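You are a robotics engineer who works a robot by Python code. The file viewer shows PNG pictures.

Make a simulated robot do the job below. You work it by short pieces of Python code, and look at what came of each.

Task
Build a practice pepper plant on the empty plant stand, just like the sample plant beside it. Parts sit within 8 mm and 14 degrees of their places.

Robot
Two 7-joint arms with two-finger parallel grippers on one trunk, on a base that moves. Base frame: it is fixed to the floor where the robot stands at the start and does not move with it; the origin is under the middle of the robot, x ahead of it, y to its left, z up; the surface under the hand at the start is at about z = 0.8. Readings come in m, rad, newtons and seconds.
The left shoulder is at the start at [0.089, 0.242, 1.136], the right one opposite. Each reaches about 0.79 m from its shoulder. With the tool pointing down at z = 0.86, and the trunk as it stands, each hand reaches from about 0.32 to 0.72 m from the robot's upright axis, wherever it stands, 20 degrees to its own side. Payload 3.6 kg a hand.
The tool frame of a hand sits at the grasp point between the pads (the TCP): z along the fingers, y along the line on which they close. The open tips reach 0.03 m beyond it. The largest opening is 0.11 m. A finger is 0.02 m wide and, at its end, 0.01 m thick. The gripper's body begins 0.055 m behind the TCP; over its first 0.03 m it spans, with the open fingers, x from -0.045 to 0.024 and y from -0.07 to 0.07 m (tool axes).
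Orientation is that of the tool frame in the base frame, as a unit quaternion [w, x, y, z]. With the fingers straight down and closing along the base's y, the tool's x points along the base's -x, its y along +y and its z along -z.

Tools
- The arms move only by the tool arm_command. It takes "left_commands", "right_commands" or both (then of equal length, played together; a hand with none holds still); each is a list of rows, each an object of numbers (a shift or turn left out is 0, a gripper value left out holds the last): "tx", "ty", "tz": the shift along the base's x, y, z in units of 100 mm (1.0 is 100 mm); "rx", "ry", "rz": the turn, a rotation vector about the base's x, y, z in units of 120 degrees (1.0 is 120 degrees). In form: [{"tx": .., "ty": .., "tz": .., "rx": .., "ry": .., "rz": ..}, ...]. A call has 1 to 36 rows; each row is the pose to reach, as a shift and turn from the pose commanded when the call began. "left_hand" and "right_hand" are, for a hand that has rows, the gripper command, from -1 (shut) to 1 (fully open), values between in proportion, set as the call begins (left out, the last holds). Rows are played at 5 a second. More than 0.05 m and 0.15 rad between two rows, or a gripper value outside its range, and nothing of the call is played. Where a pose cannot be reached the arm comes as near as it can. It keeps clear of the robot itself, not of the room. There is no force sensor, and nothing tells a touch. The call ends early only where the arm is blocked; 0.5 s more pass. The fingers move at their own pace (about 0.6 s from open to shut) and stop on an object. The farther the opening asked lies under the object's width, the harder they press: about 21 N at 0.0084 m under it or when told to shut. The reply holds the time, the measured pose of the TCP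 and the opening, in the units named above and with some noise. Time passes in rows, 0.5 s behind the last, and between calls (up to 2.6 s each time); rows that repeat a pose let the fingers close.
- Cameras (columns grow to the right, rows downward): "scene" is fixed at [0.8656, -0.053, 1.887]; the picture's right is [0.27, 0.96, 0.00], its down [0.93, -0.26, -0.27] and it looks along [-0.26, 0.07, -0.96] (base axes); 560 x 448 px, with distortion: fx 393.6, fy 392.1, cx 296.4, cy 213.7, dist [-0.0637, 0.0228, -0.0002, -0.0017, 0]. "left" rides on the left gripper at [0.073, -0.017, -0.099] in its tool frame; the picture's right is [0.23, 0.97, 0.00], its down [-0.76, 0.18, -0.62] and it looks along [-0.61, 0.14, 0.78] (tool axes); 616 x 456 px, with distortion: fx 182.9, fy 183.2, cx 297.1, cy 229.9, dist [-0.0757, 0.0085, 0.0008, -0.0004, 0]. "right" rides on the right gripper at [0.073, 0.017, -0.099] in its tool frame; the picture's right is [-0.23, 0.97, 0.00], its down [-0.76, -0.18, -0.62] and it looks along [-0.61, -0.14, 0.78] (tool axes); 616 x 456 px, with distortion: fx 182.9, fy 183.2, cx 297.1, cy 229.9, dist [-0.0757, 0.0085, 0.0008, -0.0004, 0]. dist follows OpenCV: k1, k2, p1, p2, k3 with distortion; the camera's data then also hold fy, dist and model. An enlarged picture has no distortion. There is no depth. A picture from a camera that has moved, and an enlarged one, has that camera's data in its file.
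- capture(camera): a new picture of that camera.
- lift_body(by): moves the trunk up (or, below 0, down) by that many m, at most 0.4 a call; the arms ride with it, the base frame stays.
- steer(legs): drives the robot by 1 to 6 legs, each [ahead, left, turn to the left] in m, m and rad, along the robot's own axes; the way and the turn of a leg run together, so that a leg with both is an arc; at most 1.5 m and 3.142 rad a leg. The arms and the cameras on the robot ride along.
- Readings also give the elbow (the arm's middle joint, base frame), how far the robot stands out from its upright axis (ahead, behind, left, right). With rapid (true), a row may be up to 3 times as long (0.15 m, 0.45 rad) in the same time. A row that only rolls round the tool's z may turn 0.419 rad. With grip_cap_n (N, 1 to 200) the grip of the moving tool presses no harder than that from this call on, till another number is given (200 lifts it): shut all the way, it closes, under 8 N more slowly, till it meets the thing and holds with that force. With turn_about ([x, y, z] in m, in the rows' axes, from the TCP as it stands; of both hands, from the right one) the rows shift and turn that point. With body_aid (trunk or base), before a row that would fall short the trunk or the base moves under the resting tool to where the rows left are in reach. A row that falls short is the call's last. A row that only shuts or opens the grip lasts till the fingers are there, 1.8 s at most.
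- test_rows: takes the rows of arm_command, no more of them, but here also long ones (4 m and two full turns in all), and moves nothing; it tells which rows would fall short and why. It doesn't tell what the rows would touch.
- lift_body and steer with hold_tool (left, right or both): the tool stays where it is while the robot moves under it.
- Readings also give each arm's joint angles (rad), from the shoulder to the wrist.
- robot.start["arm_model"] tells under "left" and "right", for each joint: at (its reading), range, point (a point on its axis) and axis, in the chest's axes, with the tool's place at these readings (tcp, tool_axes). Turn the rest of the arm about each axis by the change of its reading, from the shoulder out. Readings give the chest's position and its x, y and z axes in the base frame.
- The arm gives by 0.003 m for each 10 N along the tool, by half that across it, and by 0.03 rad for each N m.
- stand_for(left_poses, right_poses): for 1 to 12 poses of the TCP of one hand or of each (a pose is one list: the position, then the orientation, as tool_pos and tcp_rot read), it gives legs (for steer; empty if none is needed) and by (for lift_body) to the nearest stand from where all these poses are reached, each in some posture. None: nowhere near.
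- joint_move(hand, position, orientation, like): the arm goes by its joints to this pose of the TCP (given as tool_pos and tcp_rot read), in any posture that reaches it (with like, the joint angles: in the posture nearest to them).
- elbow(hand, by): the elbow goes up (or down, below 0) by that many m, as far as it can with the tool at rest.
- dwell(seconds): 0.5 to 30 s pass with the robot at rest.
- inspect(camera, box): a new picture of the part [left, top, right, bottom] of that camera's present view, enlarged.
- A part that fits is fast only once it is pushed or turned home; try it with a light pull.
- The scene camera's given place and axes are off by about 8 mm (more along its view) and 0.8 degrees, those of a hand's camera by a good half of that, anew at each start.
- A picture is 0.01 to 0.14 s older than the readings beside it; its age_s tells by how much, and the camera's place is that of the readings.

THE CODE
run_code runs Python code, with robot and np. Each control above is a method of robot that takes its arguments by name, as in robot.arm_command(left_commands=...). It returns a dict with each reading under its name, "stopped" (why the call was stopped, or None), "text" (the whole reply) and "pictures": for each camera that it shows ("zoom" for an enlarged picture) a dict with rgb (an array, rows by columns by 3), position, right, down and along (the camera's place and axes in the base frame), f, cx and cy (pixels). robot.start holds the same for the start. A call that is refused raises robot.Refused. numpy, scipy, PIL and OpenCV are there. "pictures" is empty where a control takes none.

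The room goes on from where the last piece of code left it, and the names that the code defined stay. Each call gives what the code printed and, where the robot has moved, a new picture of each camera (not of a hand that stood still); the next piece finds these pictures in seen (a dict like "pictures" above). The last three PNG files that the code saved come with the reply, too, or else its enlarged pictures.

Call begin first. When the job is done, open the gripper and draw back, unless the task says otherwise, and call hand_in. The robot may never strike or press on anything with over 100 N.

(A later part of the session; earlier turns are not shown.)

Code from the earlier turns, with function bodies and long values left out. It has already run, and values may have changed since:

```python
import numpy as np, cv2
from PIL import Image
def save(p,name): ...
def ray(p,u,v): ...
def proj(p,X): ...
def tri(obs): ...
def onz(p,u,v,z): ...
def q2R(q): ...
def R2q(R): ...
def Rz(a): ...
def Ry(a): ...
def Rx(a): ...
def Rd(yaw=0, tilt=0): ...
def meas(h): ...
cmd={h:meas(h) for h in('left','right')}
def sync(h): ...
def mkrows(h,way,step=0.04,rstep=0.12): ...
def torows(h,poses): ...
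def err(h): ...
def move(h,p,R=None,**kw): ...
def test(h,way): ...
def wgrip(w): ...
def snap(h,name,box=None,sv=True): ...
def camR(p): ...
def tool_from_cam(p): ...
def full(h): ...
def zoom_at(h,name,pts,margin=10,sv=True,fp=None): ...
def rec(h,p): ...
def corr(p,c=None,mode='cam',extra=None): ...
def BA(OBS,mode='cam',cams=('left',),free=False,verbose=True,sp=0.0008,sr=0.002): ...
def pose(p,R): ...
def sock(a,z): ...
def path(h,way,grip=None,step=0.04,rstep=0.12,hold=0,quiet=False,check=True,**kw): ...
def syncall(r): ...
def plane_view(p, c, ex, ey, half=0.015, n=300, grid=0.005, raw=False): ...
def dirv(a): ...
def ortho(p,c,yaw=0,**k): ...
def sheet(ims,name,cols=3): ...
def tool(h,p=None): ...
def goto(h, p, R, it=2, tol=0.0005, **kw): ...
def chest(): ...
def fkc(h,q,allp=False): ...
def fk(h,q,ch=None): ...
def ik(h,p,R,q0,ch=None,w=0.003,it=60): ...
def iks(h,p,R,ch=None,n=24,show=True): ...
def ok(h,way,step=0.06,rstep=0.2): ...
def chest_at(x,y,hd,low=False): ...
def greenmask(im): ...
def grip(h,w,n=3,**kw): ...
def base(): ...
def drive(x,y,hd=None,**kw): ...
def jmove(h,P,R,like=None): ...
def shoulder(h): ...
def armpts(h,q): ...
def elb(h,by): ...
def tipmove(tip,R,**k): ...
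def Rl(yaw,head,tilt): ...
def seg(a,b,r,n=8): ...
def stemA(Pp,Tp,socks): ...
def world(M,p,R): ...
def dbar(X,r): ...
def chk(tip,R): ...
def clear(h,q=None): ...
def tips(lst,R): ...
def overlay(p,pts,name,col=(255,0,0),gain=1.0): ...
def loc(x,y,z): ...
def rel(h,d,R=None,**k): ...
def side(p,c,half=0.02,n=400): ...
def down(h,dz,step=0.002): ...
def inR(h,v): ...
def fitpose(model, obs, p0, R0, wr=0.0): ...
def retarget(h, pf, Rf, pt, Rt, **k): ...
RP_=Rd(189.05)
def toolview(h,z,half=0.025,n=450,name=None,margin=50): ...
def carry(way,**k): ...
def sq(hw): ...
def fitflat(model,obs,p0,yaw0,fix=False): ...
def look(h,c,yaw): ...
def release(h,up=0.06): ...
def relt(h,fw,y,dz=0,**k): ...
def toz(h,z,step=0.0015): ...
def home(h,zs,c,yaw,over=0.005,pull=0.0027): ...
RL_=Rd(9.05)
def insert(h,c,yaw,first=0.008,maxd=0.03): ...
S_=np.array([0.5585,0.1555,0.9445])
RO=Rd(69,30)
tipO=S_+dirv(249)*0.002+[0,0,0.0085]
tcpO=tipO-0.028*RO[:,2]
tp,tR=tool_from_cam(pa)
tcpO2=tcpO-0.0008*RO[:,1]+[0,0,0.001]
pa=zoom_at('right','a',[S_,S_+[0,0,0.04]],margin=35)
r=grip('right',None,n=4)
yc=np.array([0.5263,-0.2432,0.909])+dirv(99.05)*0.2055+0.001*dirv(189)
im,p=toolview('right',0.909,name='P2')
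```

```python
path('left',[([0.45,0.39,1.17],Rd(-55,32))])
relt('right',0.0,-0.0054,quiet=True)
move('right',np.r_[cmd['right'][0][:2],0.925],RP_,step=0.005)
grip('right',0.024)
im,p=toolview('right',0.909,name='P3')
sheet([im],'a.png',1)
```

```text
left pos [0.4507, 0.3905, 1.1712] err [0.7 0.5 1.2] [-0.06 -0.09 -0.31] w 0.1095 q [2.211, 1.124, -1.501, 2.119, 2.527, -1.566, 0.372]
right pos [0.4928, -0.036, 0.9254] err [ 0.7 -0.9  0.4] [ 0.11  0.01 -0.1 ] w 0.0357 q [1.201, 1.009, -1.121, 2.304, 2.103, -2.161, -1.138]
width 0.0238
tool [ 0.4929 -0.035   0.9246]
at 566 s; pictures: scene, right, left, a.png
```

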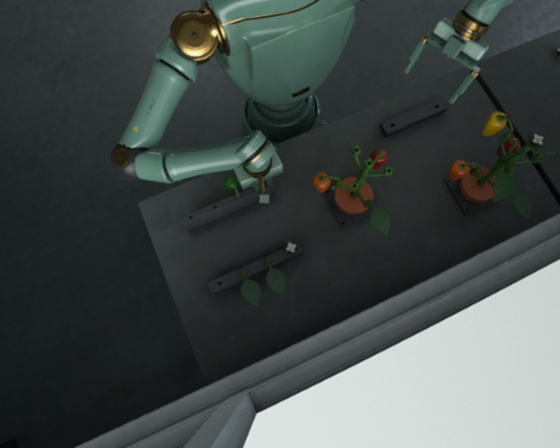

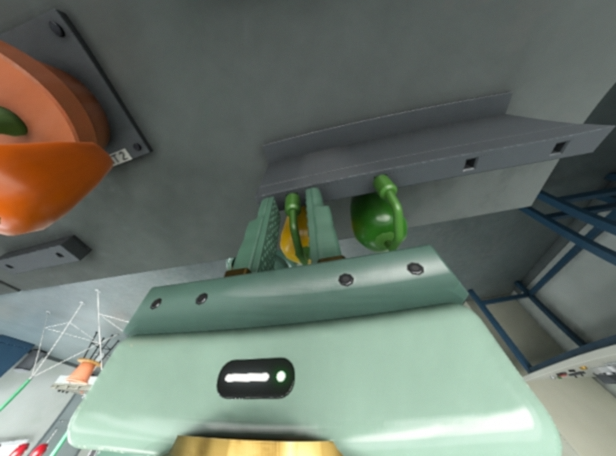

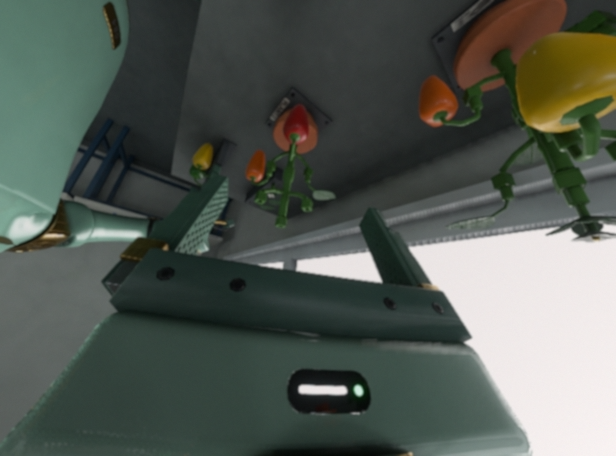

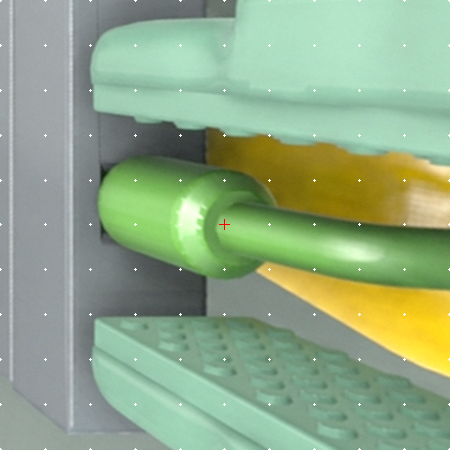

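```python
relt('right',0.0,0.0005,quiet=True)
grip('right',0.016); r=grip('right',None,n=4); assert r['right_gripper_width']>0.009
rel('right',[0,0,0.03],step=0.003)
US={a:np.array([0.5795,0.2046,1.0595])+dirv(a+0.1)*0.052 for a in(69,189,309)}
S_=US[189]
carry([(np.r_[cmd['right'][0][:2],1.08],RP_),([0.51,0.05,1.15],RP_),([S_[0]-0.005,S_[1],1.15],RP_)])
move('right',[S_[0],S_[1],S_[2]+0.065],RP_,step=0.012)
pa=zoom_at('right','a',[S_,S_+[0,0,0.045]],margin=30)
pb=zoom_at('left','b',[S_-[0,0,0.02],S_+[0,0,0.06]],margin=15)
```

```text
width 0.0159
width 0.011
right pos [0.4931, -0.0358, 0.9546] err [ 0.9 -0.2 -0.4] [ 0.11  0.01 -0.1 ] w 0.011 q [1.309, 1.016, -1.133, 2.314, 2.227, -2.204, -1.087]
right pos [0.5225, 0.1954, 1.1492] err [-0.7 -1.  -0.8] [-0.01  0.11 -0.1 ] w 0.011 q [2.093, 0.223, -1.433, 1.545, 2.716, -2.238, -0.922]
right pos [0.5308, 0.1957, 1.124] err [ 2.6 -0.7 -0.5] [ 0.11  0.12 -0.1 ] w 0.011 q [2.026, 0.232, -1.431, 1.569, 2.635, -2.21, -0.935]
at 575 s; pictures: scene, right, a.png, b.png
```

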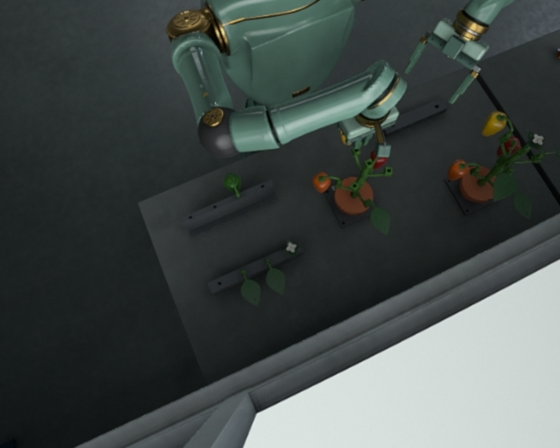

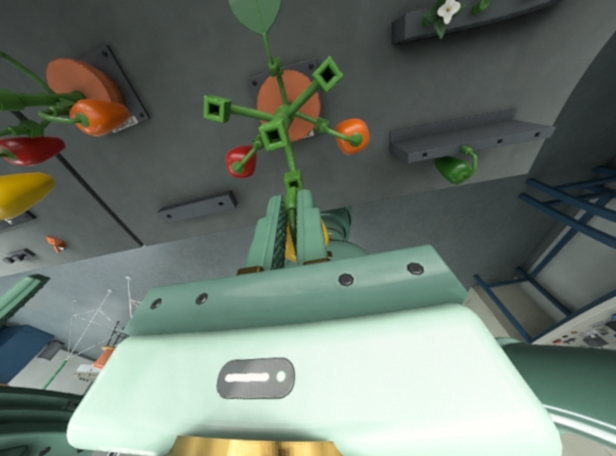

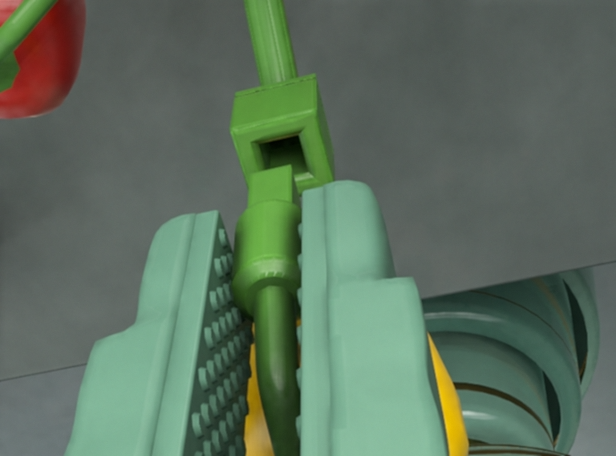

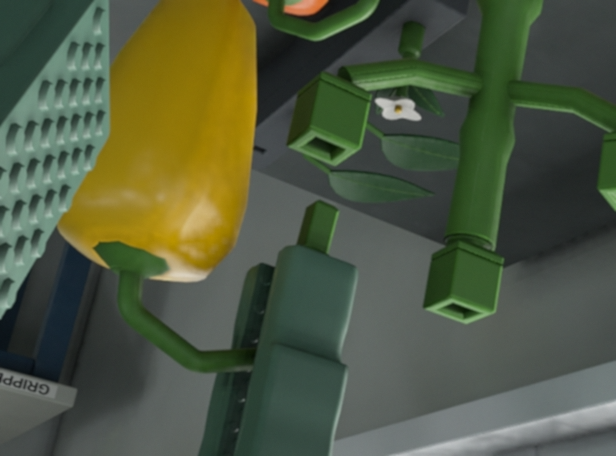

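```python
ps,_=fitflat(sq(0.0076),[(pa,'im',230,128),(pa,'ip',321,109),(pb,'om',307,129),(pb,'op',287,146),(pb,'im',362,147),(pb,'ip',333,165)],S_,189,fix=True)
pp,_=fitflat(sq(0.0035),[(pa,'im',249,174),(pa,'ip',291,165),(pb,'om',319,201),(pb,'op',307,207),(pb,'im',339,208)],S_+[0,0,0.017],189,fix=True)
print(ps+[0,0,0.0035]-pp)
Image.fromarray(pa['rgb']).save('a.png');Image.fromarray(pb['rgb']).save('b.png')
```

```text
p [0.5272 0.1969 1.0595] yaw 189.0 res [ 7.7  3.7 -0.9  4.   6.9 -1.4  3.9 -0.9  0.3  1.4  5.3 -0.2]
p [0.5305 0.1983 1.0777] yaw 189.0 res [ 2.2  2.1  1.4  2.   1.9 -1.4  3.  -0.4  4.4  0.5]
[-0.0033251  -0.00142893 -0.01472553]
at 575 s; pictures: a.png, b.png
```

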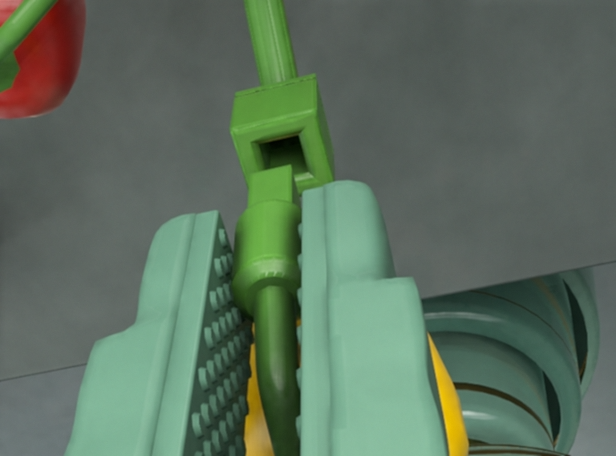

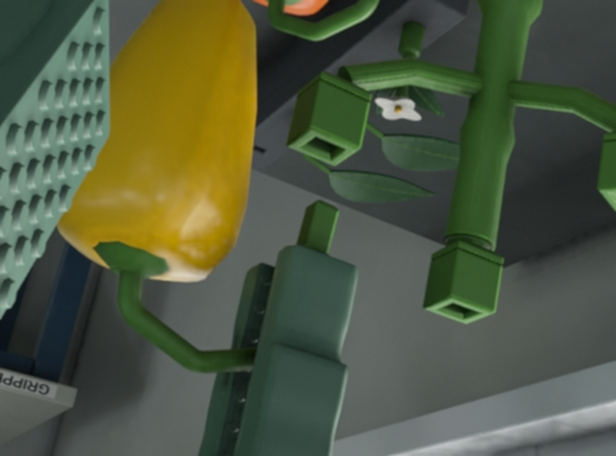

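```python
rel('right',ps+[0,0,0.0035]-pp,step=0.004)
sheet(look('right',ps,189),'a.png',2)
```

```text
right pos [0.5251, 0.194, 1.1086] err [ 0.3 -0.9 -1.2] [ 0.11  0.12 -0.1 ] w 0.011 q [1.993, 0.248, -1.431, 1.614, 2.595, -2.185, -0.929]
at 576 s; pictures: scene, right, a.png
```

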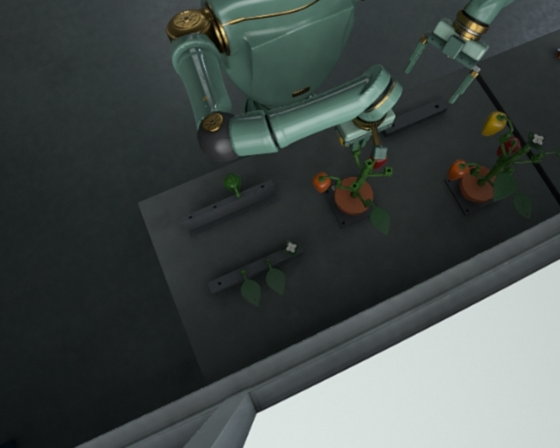

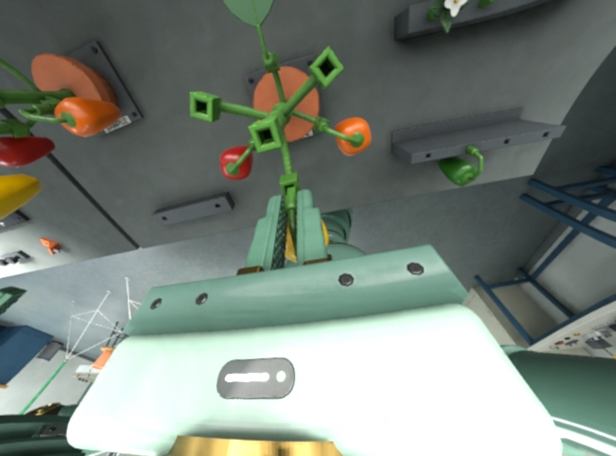

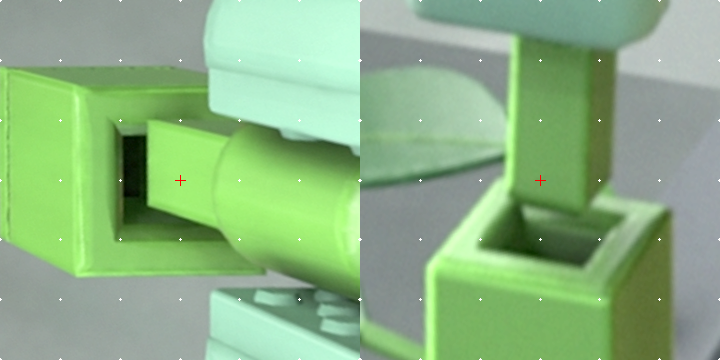

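```python
rel('right',-dirv(279)*0.001)
insert('right',ps,189)
```

```text
right pos [0.5256, 0.1946, 1.1095] err [ 0.9 -1.3 -0.3] [ 0.11  0.12 -0.1 ] w 0.011 q [1.995, 0.243, -1.433, 1.609, 2.597, -2.185, -0.927]
cmd z 1.1018 tool [0.5262 0.1968 1.1011] tool-cmd [ 1.5  0.9 -0.6] meas-cmd [ 1.1  0.3 -1.5] rot [ 0.18 -0.07 -0.02] w 0.011
cmd z 1.0988 tool [0.5274 0.1963 1.0988] tool-cmd [2.7 0.4 0.1] meas-cmd [ 1.  -0.3 -0.6] rot [ 0.17 -0.14 -0.01] w 0.011
cmd z 1.0958 tool [0.5262 0.1957 1.0959] tool-cmd [ 1.5 -0.2  0.1] meas-cmd [ 0.7 -3.4 -1.1] rot [ 0.3  -0.1  -0.01] w 0.011
cmd z 1.0928 tool [0.5263 0.1965 1.0929] tool-cmd [1.6 0.5 0.1] meas-cmd [ 1.9 -1.8 -0.5] rot [ 0.29 -0.18 -0.05] w 0.011
cmd z 1.0898 tool [0.5263 0.1952 1.0922] tool-cmd [ 1.7 -0.7  2.5] meas-cmd [ 0.9 -1.4  1.5] rot [ 0.36 -0.23 -0.09] w 0.011
cmd z 1.0868 tool [0.5259 0.1966 1.0916] tool-cmd [1.2 0.7 4.8] meas-cmd [ 0.8 -1.3  4.4] rot [ 0.18 -0.4  -0.24] w 0.011
travel after first step 9.5 mm
cmd z 1.0919 tool [0.5269 0.1953 1.092 ] tool-cmd [ 2.3 -0.6  0.1] meas-cmd [ 0.9 -1.2 -0.5] rot [ 0.03 -0.28 -0.07] w 0.011
at 582 s; pictures: scene, right, a.png
```

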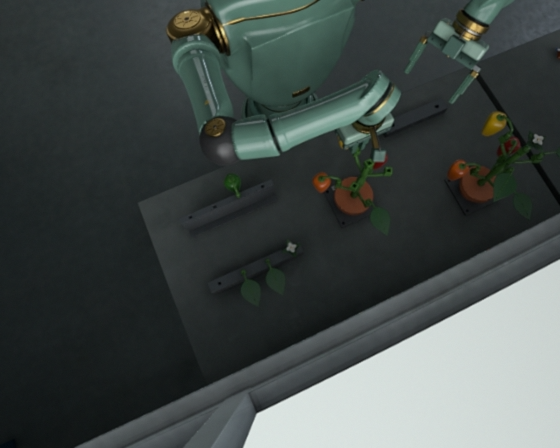

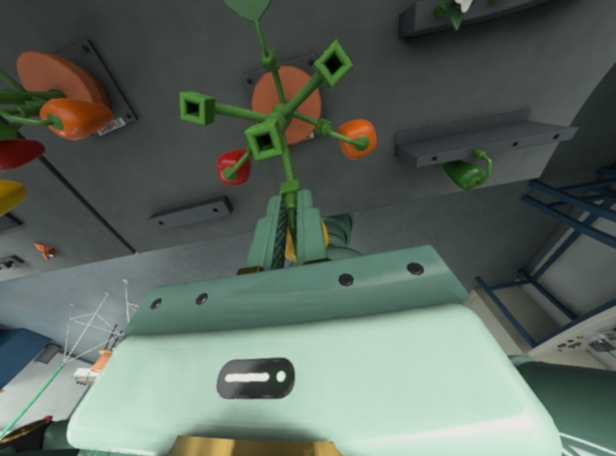

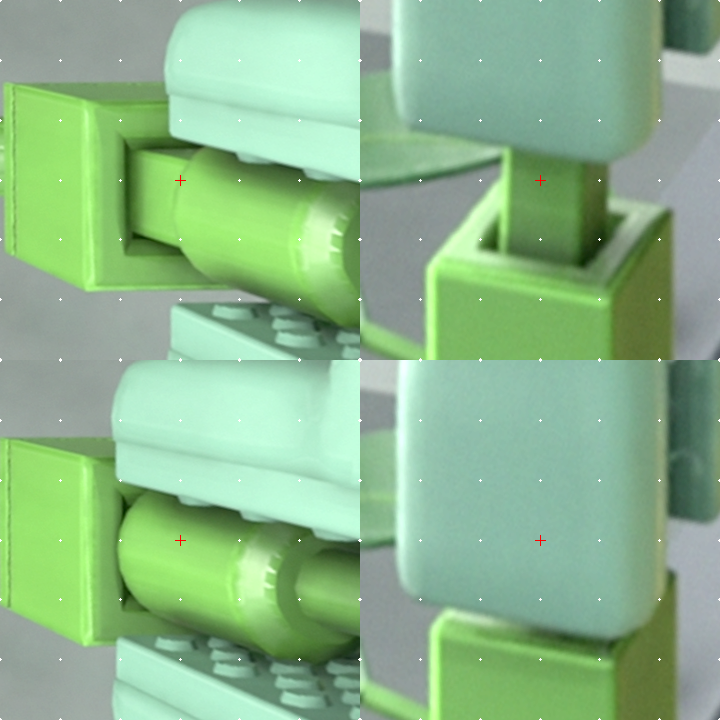

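```python
release('right',0.09)
pb=zoom_at('left','lb',[ps+[0,0,0.03],ps+[-0.06,0,-0.05]],margin=25,sv=False)
pc=zoom_at('left','lc',[ps+[0,0,0.03],ps+[0,0,-0.02]],margin=15,sv=False)
sheet([pb['rgb'][::-1,::-1],pc['rgb'][::-1,::-1]],'a.png',2)
print(cmd['right'][0])
```

```text
width 0.0169
width 0.034
[0.52467294 0.19593454 1.18189287]
at 586 s; pictures: scene, right, a.png
```

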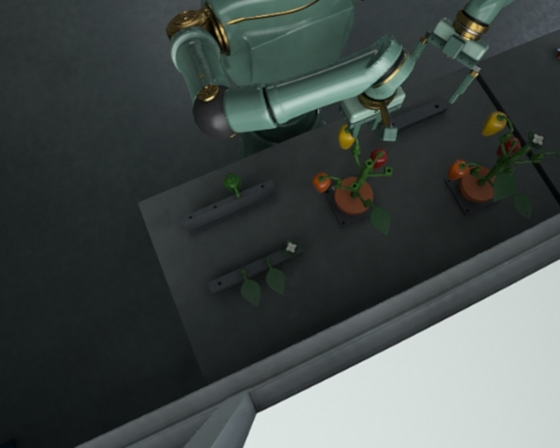

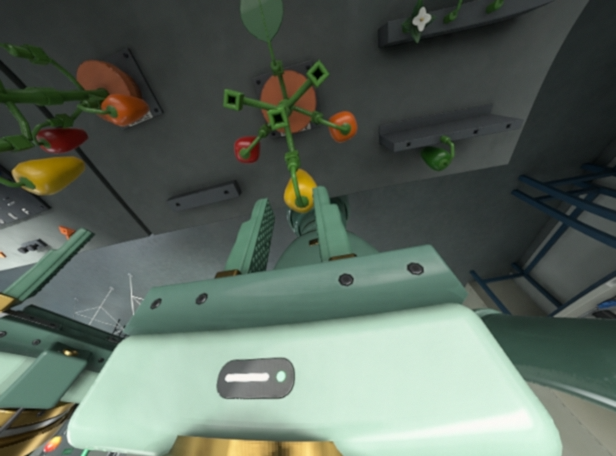

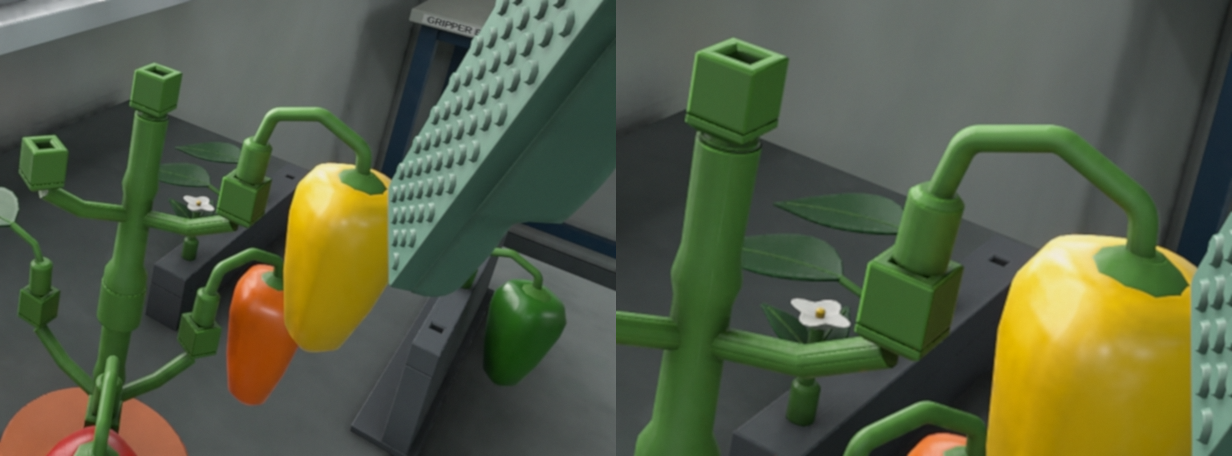

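```python
L2=np.array([0.7055,-0.1455,0.8693]); L1=np.array([0.6945,-0.0775,0.8693])
print(meas('right'))
```

```text
(array([0.5245, 0.1944, 1.1806]), array([[ 0.98751915,  0.15748431,  0.00215146],
       [ 0.15748831, -0.98751915, -0.00183554],
       [ 0.00183554,  0.00215146, -0.999996  ]]))
at 586 s; pictures: none, as the robot has not moved
```

```python
carry([([0.56,0.08,1.18],Rd(130)),([0.63,-0.05,1.14],Rd(60)),([0.7055,-0.1455,1.0],RL_)])
for yaw in (69,-51):
    S=US[69] if yaw==69 else US[309]
    way=[([0.68,-0.05,1.17],Rd(9)),(S+[0,0,0.11],Rd(yaw)),(S+[0,0,0.028],Rd(yaw))]
    test('right',way)
    iks('right',S+[0,0,0.032],Rd(yaw))
```

```text
right pos [0.7052, -0.1444, 0.9995] err [-0.3  1.1 -0.5] [-0.03  0.34 -0.1 ] w 0.034 q [2.155, 0.878, -2.115, 1.361, 2.391, -1.702, 0.948]
every row is in reach
  q [ 1.97 -0.   -1.48  1.09  2.5  -2.18  0.87] margin 0.37 elbow [ 0.5  -0.01  1.22]
  q [ 2.1  -0.01 -1.7   1.09 -1.86  1.99  2.56] margin 0.4 elbow [ 0.49 -0.01  1.26]
every row is in reach
  q [ 2.2   0.26 -1.85  1.37  2.62 -1.85  2.7 ] margin 0.25 elbow [ 0.49 -0.1   1.28]
  q [ 2.18  0.27 -1.8   1.37 -1.75  1.88 -1.61] margin 0.67 elbow [ 0.49 -0.1   1.27]
  q [ 1.75  0.23 -1.14  1.37  2.58 -2.64 -2.97] margin 0.03 elbow [ 0.52 -0.08  1.17]
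at 594 s; pictures: scene, right
```

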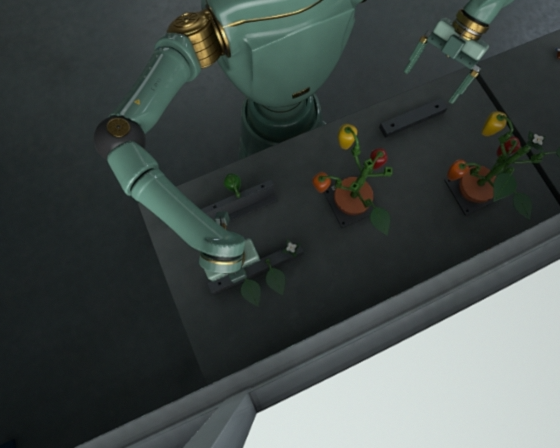

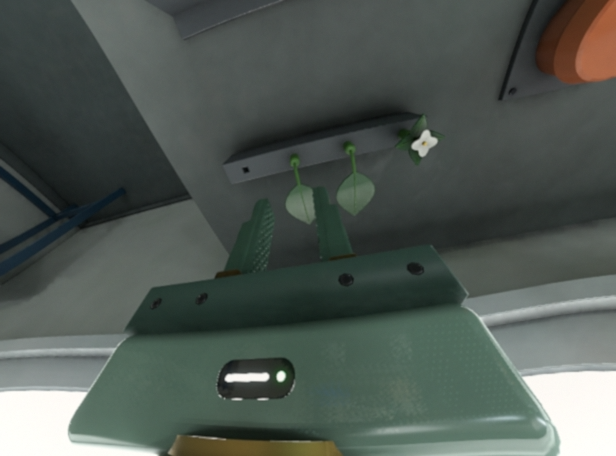

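```python
carry([([0.7055,-0.1455,0.95],RL_)],quiet=True)
path('right',[([0.7055,-0.1455,0.916],RL_)],step=0.01)
im,p=toolview('right',0.8693); sheet([im,p['rgb']],'a.png',2)
```

```text
right pos [0.7075, -0.147, 0.9153] err [ 2.  -1.5 -0.7] [-0.03  0.34  0.01] w 0.034 q [1.967, 0.878, -2.093, 1.347, 2.234, -1.506, 0.874]
tool [ 0.7064 -0.1459  0.9145]
at 596 s; pictures: scene, right, a.png
```

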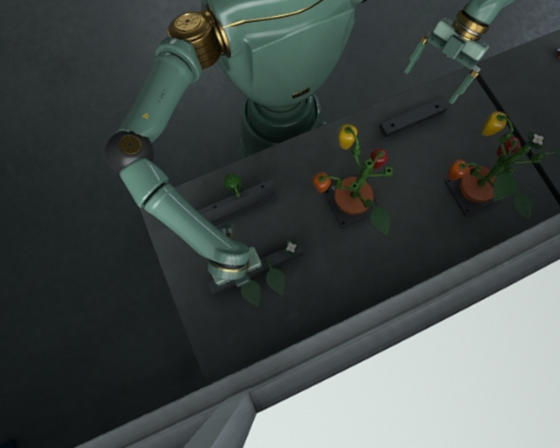

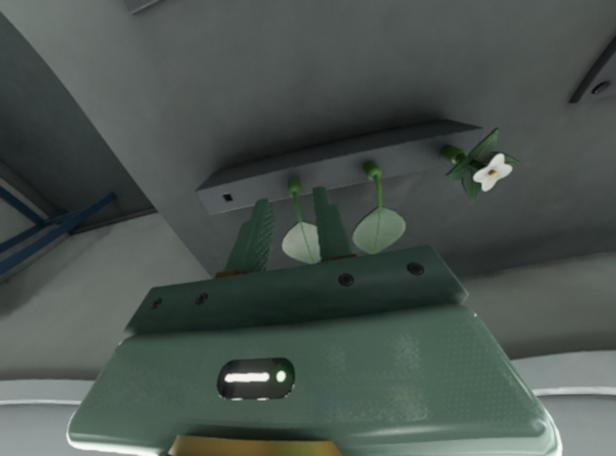

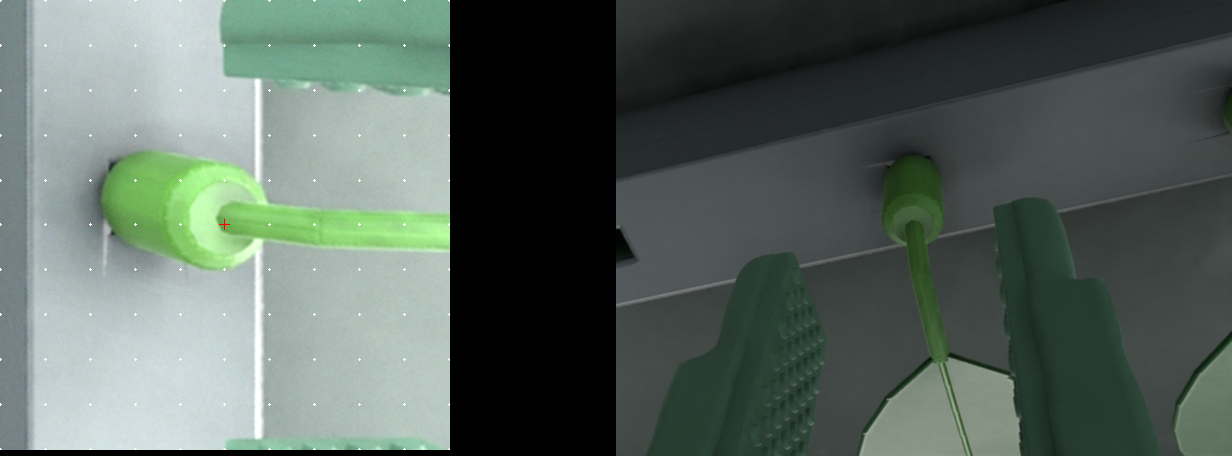

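```python
relt('right',-0.0004,0.0011,quiet=True)
c=cmd['right'][0].copy(); c[2]=0.8855
path('right',[(c,RL_)],step=0.006)
grip('right',0.024,n=2)
im,p=toolview('right',0.8693); sheet([im,p['rgb']],'a.png',2)
```

```text
right pos [0.7057, -0.1435, 0.8852] err [ 0.8  1.  -0.3] [-0.03  0.34  0.01] w 0.034 q [1.897, 0.866, -2.086, 1.332, 2.185, -1.436, 0.855]
width 0.0241
tool [ 0.7054 -0.1458  0.8838]
at 599 s; pictures: scene, right, a.png
```

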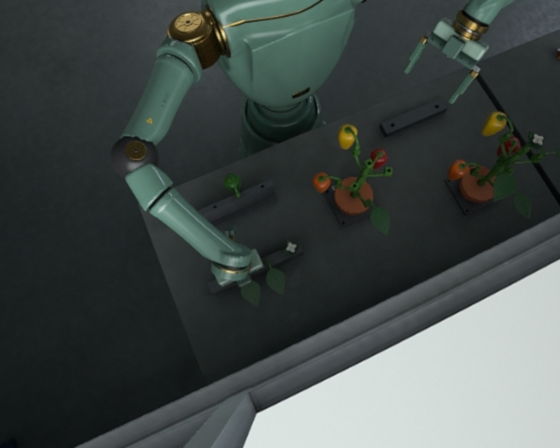

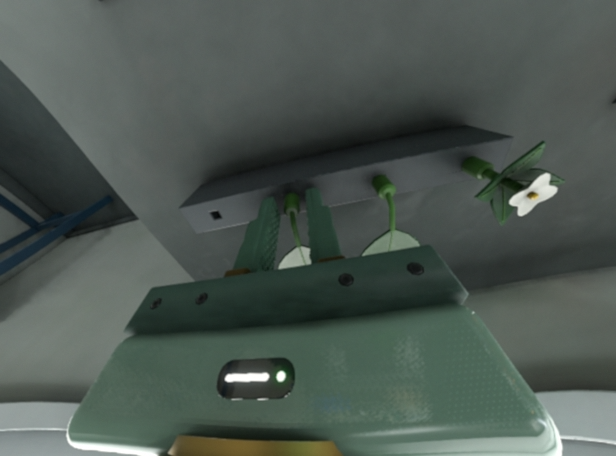

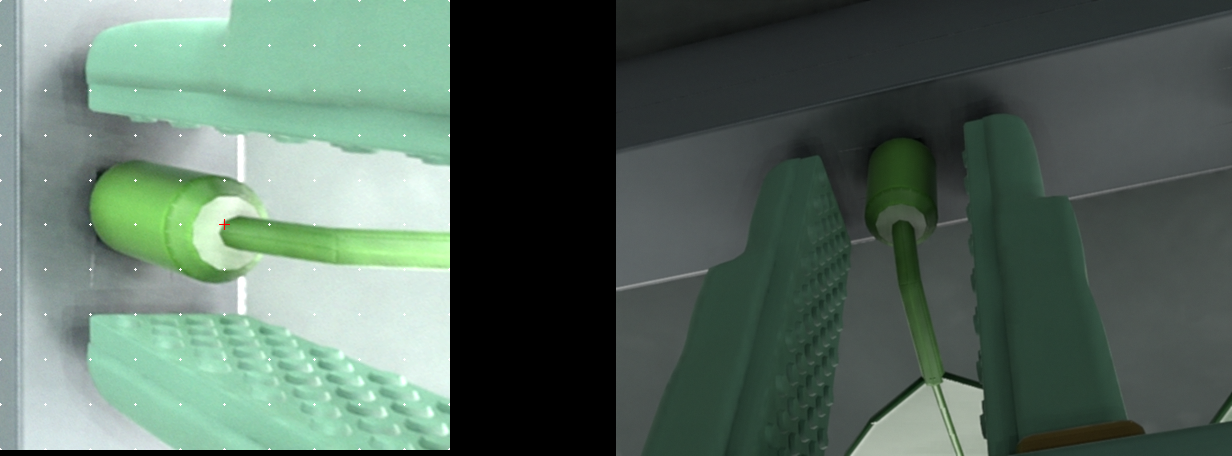

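```python
grip('right',0.016,n=2); grip('right',None,n=4)
im0,p=toolview('right',0.8693)
rel('right',[0,0,0.025],step=0.004); rel('right',[0,0,0.04],step=0.015)
im,p=toolview('right',0.8693+0.065); sheet([im0,im],'a.png',2)
```

```text
width 0.0161
width 0.0112
tool [ 0.7057 -0.1445  0.8848]
right pos [0.7057, -0.1455, 0.9092] err [ 0.8 -1.  -1.3] [-0.03  0.34 -0.1 ] w 0.0111 q [1.95, 0.883, -2.079, 1.354, 2.22, -1.503, 0.883]
right pos [0.7054, -0.1466, 0.9505] err [ 0.5 -2.1  0. ] [-0.03  0.34  0.01] w 0.0111 q [2.054, 0.89, -2.1, 1.374, 2.297, -1.595, 0.916]
tool [ 0.7058 -0.1448  0.9503]
at 604 s; pictures: scene, right, a.png
```

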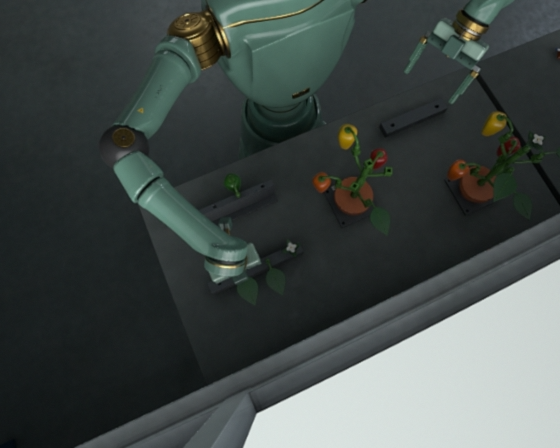

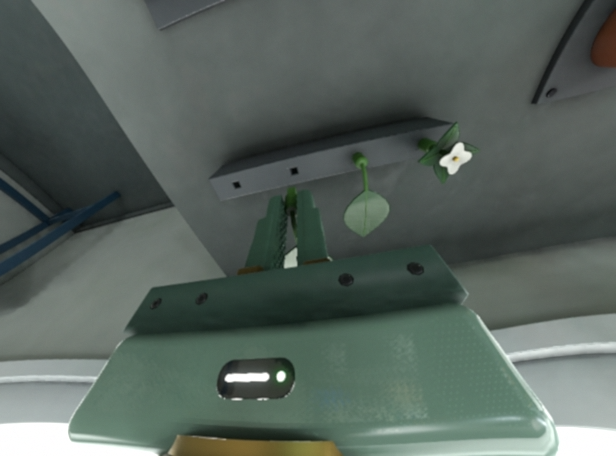

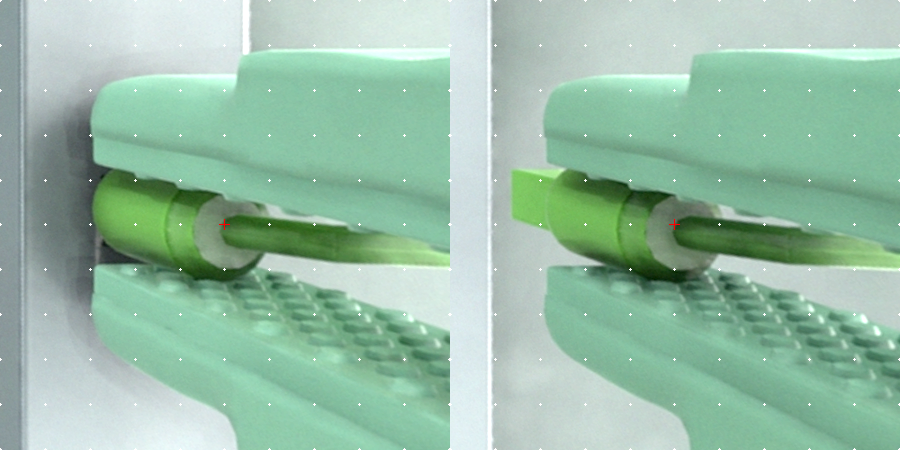

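```python
S_=US[69]; R69=Rd(69.05)
carry([([0.70,-0.13,1.10],RL_),([0.68,-0.03,1.17],RL_),([0.63,0.17,1.17],Rd(45)),(S_+[0,0,0.11],R69)])
path('right',[(S_+[0,0,0.065],R69)],step=0.01)
pa=zoom_at('right','la',[S_,S_+[0,0,0.02]],margin=25,sv=False)
pb=zoom_at('left','lb',[S_-[0,0,0.015],S_+[0,0,0.03]],margin=15,sv=False)
Image.fromarray(pa['rgb']).save('a.png');Image.fromarray(pb['rgb']).save('b.png')
for q in (pa,pb):
    print({n:proj(corr(q),S_+Rz(69)@np.array(v)).round(0).tolist() for n,v in sq(0.0076).items()})
    print({n:proj(corr(q),S_+[0,0,0.018]+Rz(69)@np.array(v)).round(0).tolist() for n,v in sq(0.0035).items()})
```

```text
right pos [0.5982, 0.2527, 1.1678] err [ 0.1 -0.5 -1.7] [ 0.25  0.04 -0.08] w 0.0111 q [2.197, -0.059, -1.641, 0.913, 2.773, -2.208, 0.771]
right pos [0.5988, 0.2529, 1.1231] err [ 0.7 -0.3 -1.4] [ 0.25  0.04 -0.15] w 0.0111 q [2.117, -0.017, -1.641, 1.028, 2.644, -2.093, 0.763]
{'c': [285.0, 183.0], 'im': [210.0, 140.0], 'ip': [330.0, 112.0], 'om': [242.0, 249.0], 'op': [356.0, 224.0]}
{'c': [283.0, 248.0], 'im': [246.0, 228.0], 'ip': [305.0, 214.0], 'om': [261.0, 281.0], 'op': [319.0, 268.0]}
{'c': [320.0, 181.0], 'im': [299.0, 198.0], 'ip': [275.0, 167.0], 'om': [364.0, 194.0], 'op': [341.0, 162.0]}
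{'c': [311.0, 257.0], 'im': [301.0, 264.0], 'ip': [290.0, 251.0], 'om': [332.0, 263.0], 'op': [321.0, 249.0]}
at 610 s; pictures: scene, right, a.png, b.png
```

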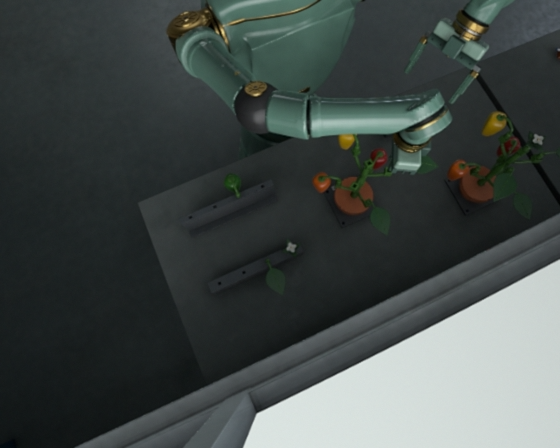

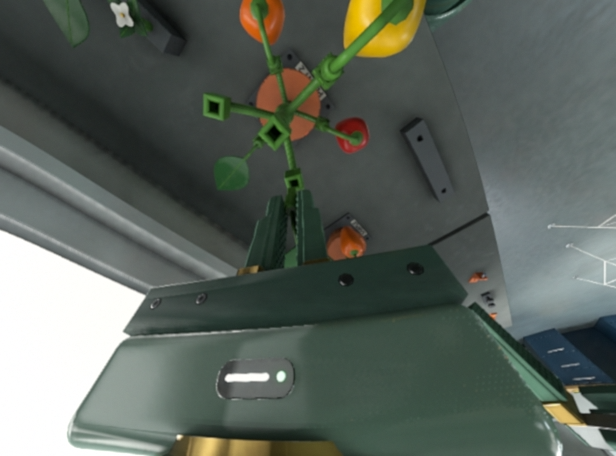

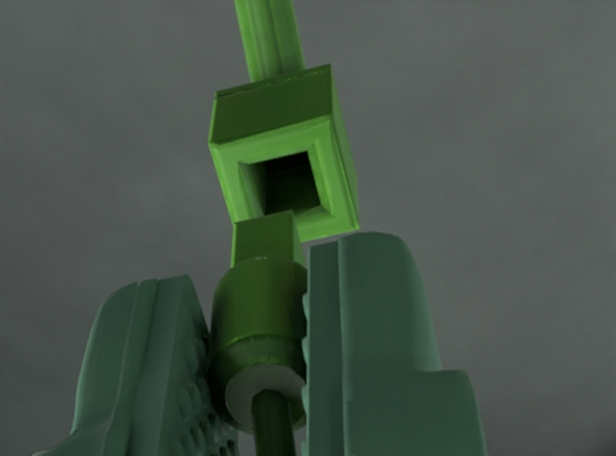

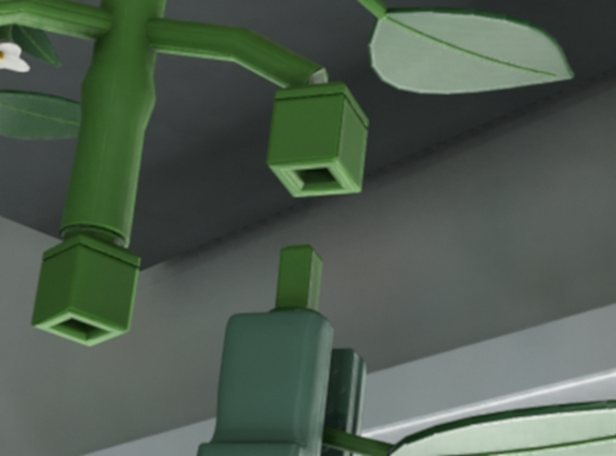

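```python
ps,_=fitflat(sq(0.0076),[(pa,'im',209,143),(pa,'ip',331,115),(pa,'op',359,229),(pb,'im',295,197),(pb,'ip',268,165),(pb,'om',361,192),(pb,'op',337,160)],S_,69,fix=True)
pp,_=fitflat(sq(0.0035),[(pa,'im',233,223),(pa,'ip',293,210),(pb,'ip',281,248),(pb,'op',311,245),(pb,'om',323,260)],S_+[0,0,0.017],69,fix=True)
d=ps+[0,0,0.0035]-pp; print(d)
rel('right',d,step=0.004)
sheet(look('right',ps,69),'a.png',2)
```

```text
p [0.5978 0.2532 1.0598] yaw 69.0 res [ 3.1 -2.7  1.2 -2.6 -0.7 -4.5  3.6  2.   5.8  2.8  2.5  2.6  3.8  2.7]
p [0.5985 0.2517 1.0771] yaw 69.0 res [ 2.  -4.7  1.4 -5.   5.2  3.2  6.   4.5  5.1  3. ]
[-0.00073238  0.0015653  -0.01381822]
right pos [0.5987, 0.2538, 1.1092] err [ 1.4 -0.9 -1.5] [ 0.28  0.19 -0.15] w 0.0111 q [2.091, -0.009, -1.642, 1.058, 2.608, -2.061, 0.761]
at 611 s; pictures: scene, right, a.png
```

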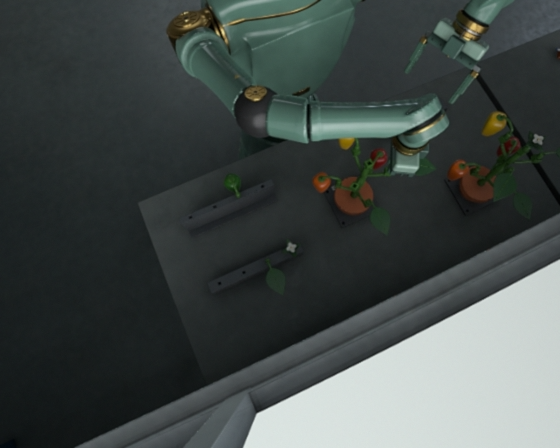

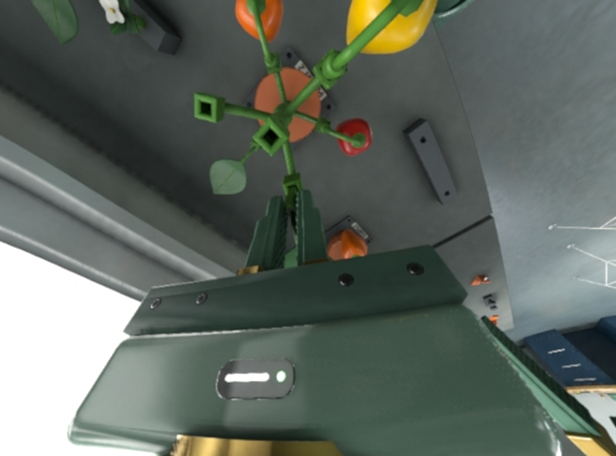

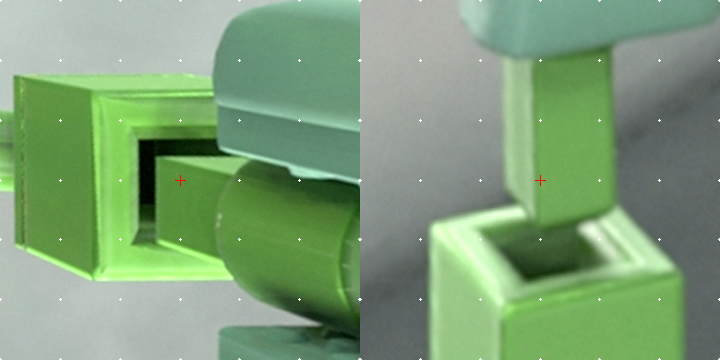

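```python
rel('right',dirv(159)*0.0007)
insert('right',ps,69)
```

```text
right pos [0.5995, 0.2547, 1.1099] err [ 2.8 -0.3 -0.8] [ 0.25  0.04 -0.15] w 0.0111 q [2.091, -0.01, -1.642, 1.056, 2.606, -2.061, 0.763]
cmd z 1.1027 tool [0.598  0.2542 1.1017] tool-cmd [ 1.3 -0.8 -0.9] meas-cmd [ 1.3 -0.1 -1.6] rot [ 0.04  0.01 -0.19] w 0.0111
cmd z 1.0997 tool [0.5985 0.2547 1.1001] tool-cmd [ 1.8 -0.3  0.5] meas-cmd [ 1.4  0.2 -0.1] rot [ 0.02  0.1  -0.07] w 0.0111
cmd z 1.0967 tool [0.5981 0.2531 1.0957] tool-cmd [ 1.5 -1.9 -1. ] meas-cmd [ 1.5 -0.5 -0.5] rot [ 0.04  0.02 -0.16] w 0.0111
cmd z 1.0937 tool [0.5989 0.2549 1.0939] tool-cmd [ 2.3 -0.1  0.2] meas-cmd [ 0.2  0.6 -1.2] rot [-0.1   0.01 -0.23] w 0.0111
cmd z 1.0907 tool [0.5984 0.2536 1.0924] tool-cmd [ 1.7 -1.4  1.7] meas-cmd [ 1.8 -1.2  0.8] rot [ 0.12 -0.03 -0.13] w 0.0111
cmd z 1.0877 tool [0.598  0.2544 1.0939] tool-cmd [ 1.3 -0.6  6.2] meas-cmd [ 1.5 -1.2  3.6] rot [ 0.39 -0.26 -0.25] w 0.0111
travel after first step 7.8 mm
cmd z 1.0942 tool [0.5973 0.2549 1.093 ] tool-cmd [ 0.7 -0.1 -1.3] meas-cmd [ 1.5 -1.1 -0.7] rot [ 0.16  0.03 -0.19] w 0.0111
at 618 s; pictures: scene, right, a.png
```

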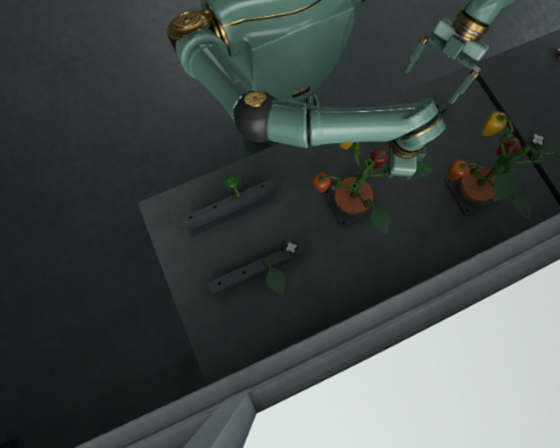

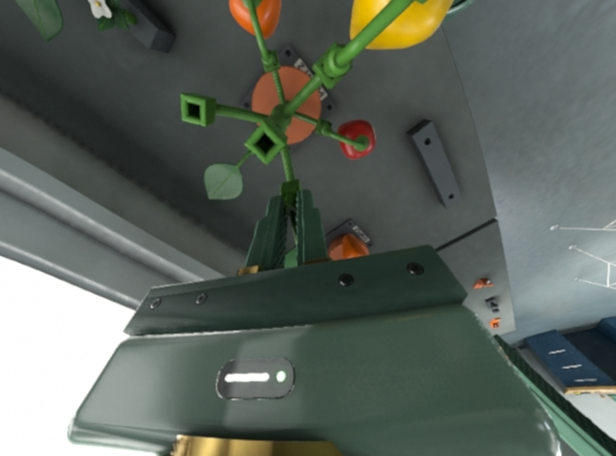

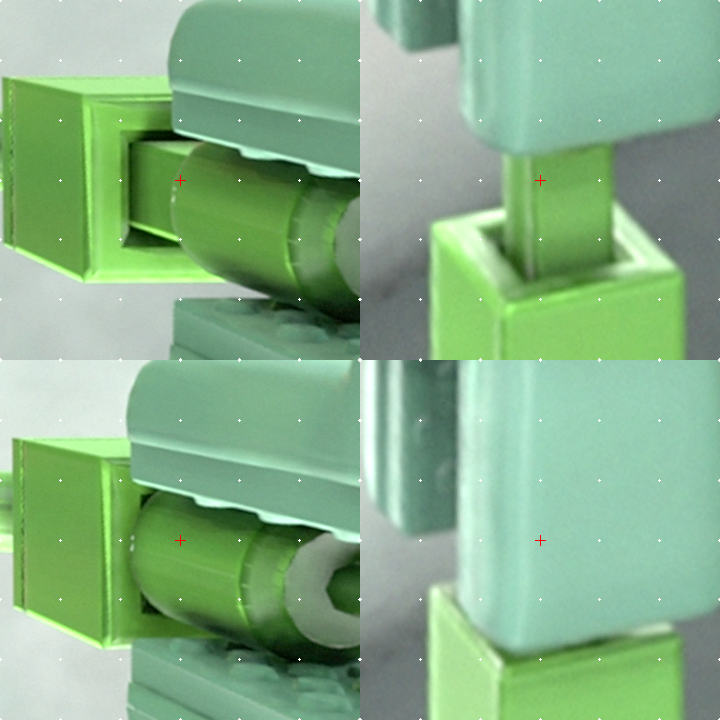

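```python
grip('right',0.017,n=2); grip('right',0.028,n=2)
rel('right',[0,0,0.08],step=0.01,quiet=True)
pb=zoom_at('left','lb',[ps+[0,0,0.03],ps+dirv(69)*0.1],margin=35,sv=False)
pc=zoom_at('left','lc',[ps+[0,0,0.03],ps+[0,0,-0.02]],margin=15,sv=False)
sheet([pb['rgb'][::-1,::-1],pc['rgb'][::-1,::-1]],'a.png',2)
print(cmd['right'][0])
```

```text
width 0.0173
width 0.0281
[0.59666449 0.25499479 1.17420972]
at 621 s; pictures: scene, right, a.png
```

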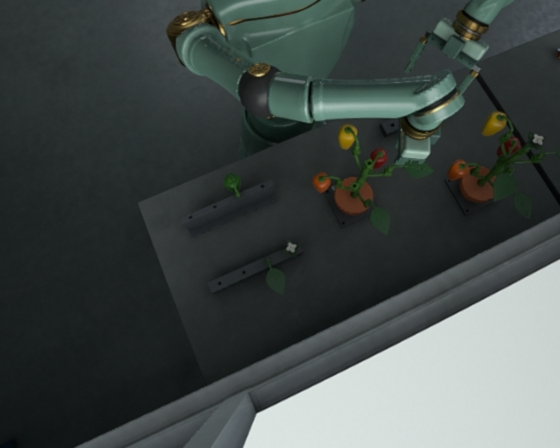

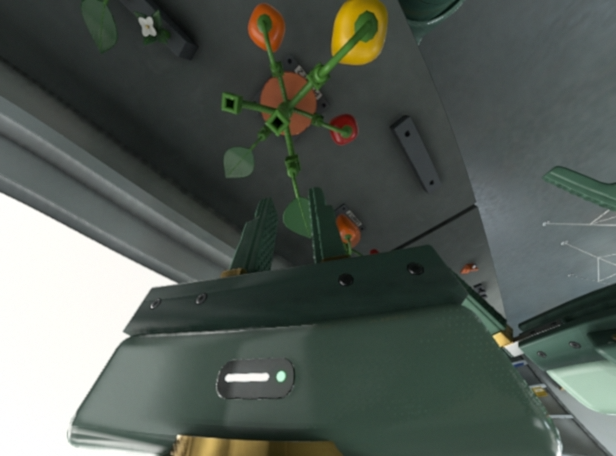

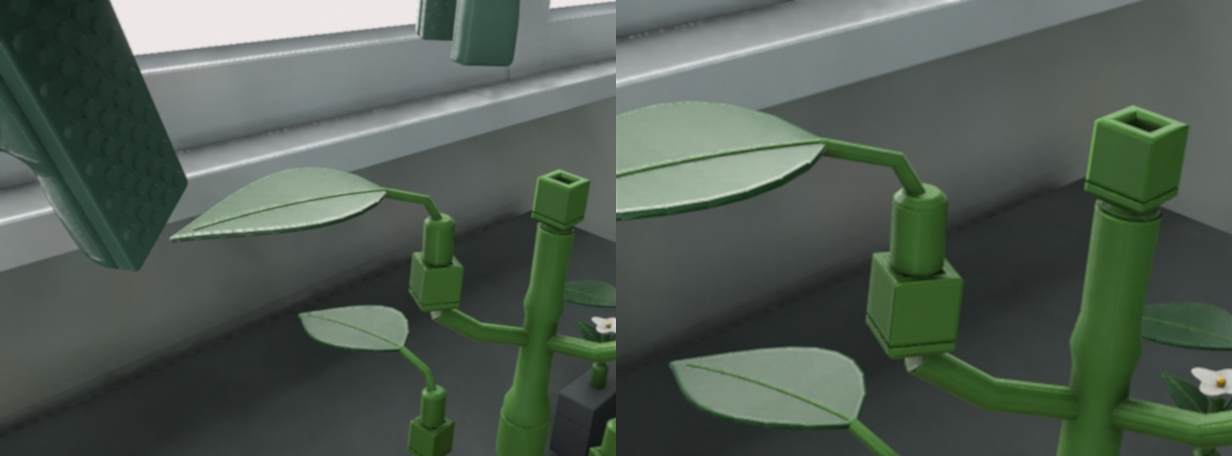

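```python
L1=np.array([0.6943,-0.0757,0.8693])
carry([([0.63,0.17,1.175],Rd(45)),([0.68,-0.03,1.17],RL_),([0.6943,-0.0757,1.0],RL_)],grip=wgrip(0.022))
Bl=np.array([0.6835,-0.0065,0.885])
b1=zoom_at('right','B1',[Bl+[0.04,0.04,0],Bl-[0.04,0.04,0]],margin=5,sv=False)
path('right',[([0.6943,-0.0757,0.945],RL_)],step=0.015)
b2=zoom_at('right','B2',[Bl+[0.04,0.04,0],Bl-[0.04,0.04,0]],margin=5,sv=False)
im,p=toolview('right',0.8693); sheet([b1['rgb'],b2['rgb'],im],'a.png',2)
```

```text
right pos [0.6942, -0.0759, 0.9953] err [-0.1 -0.2 -4.7] [ 0.1   0.24 -0.1 ] w 0.0222 q [2.023, 0.803, -1.922, 1.428, 2.328, -1.752, 1.161]
right pos [0.6944, -0.077, 0.9439] err [ 0.1 -1.3 -1.1] [ 0.1   0.24 -0.1 ] w 0.0222 q [1.913, 0.81, -1.916, 1.438, 2.213, -1.635, 1.124]
tool [ 0.6934 -0.0777  0.9434]
at 627 s; pictures: scene, right, a.png
```

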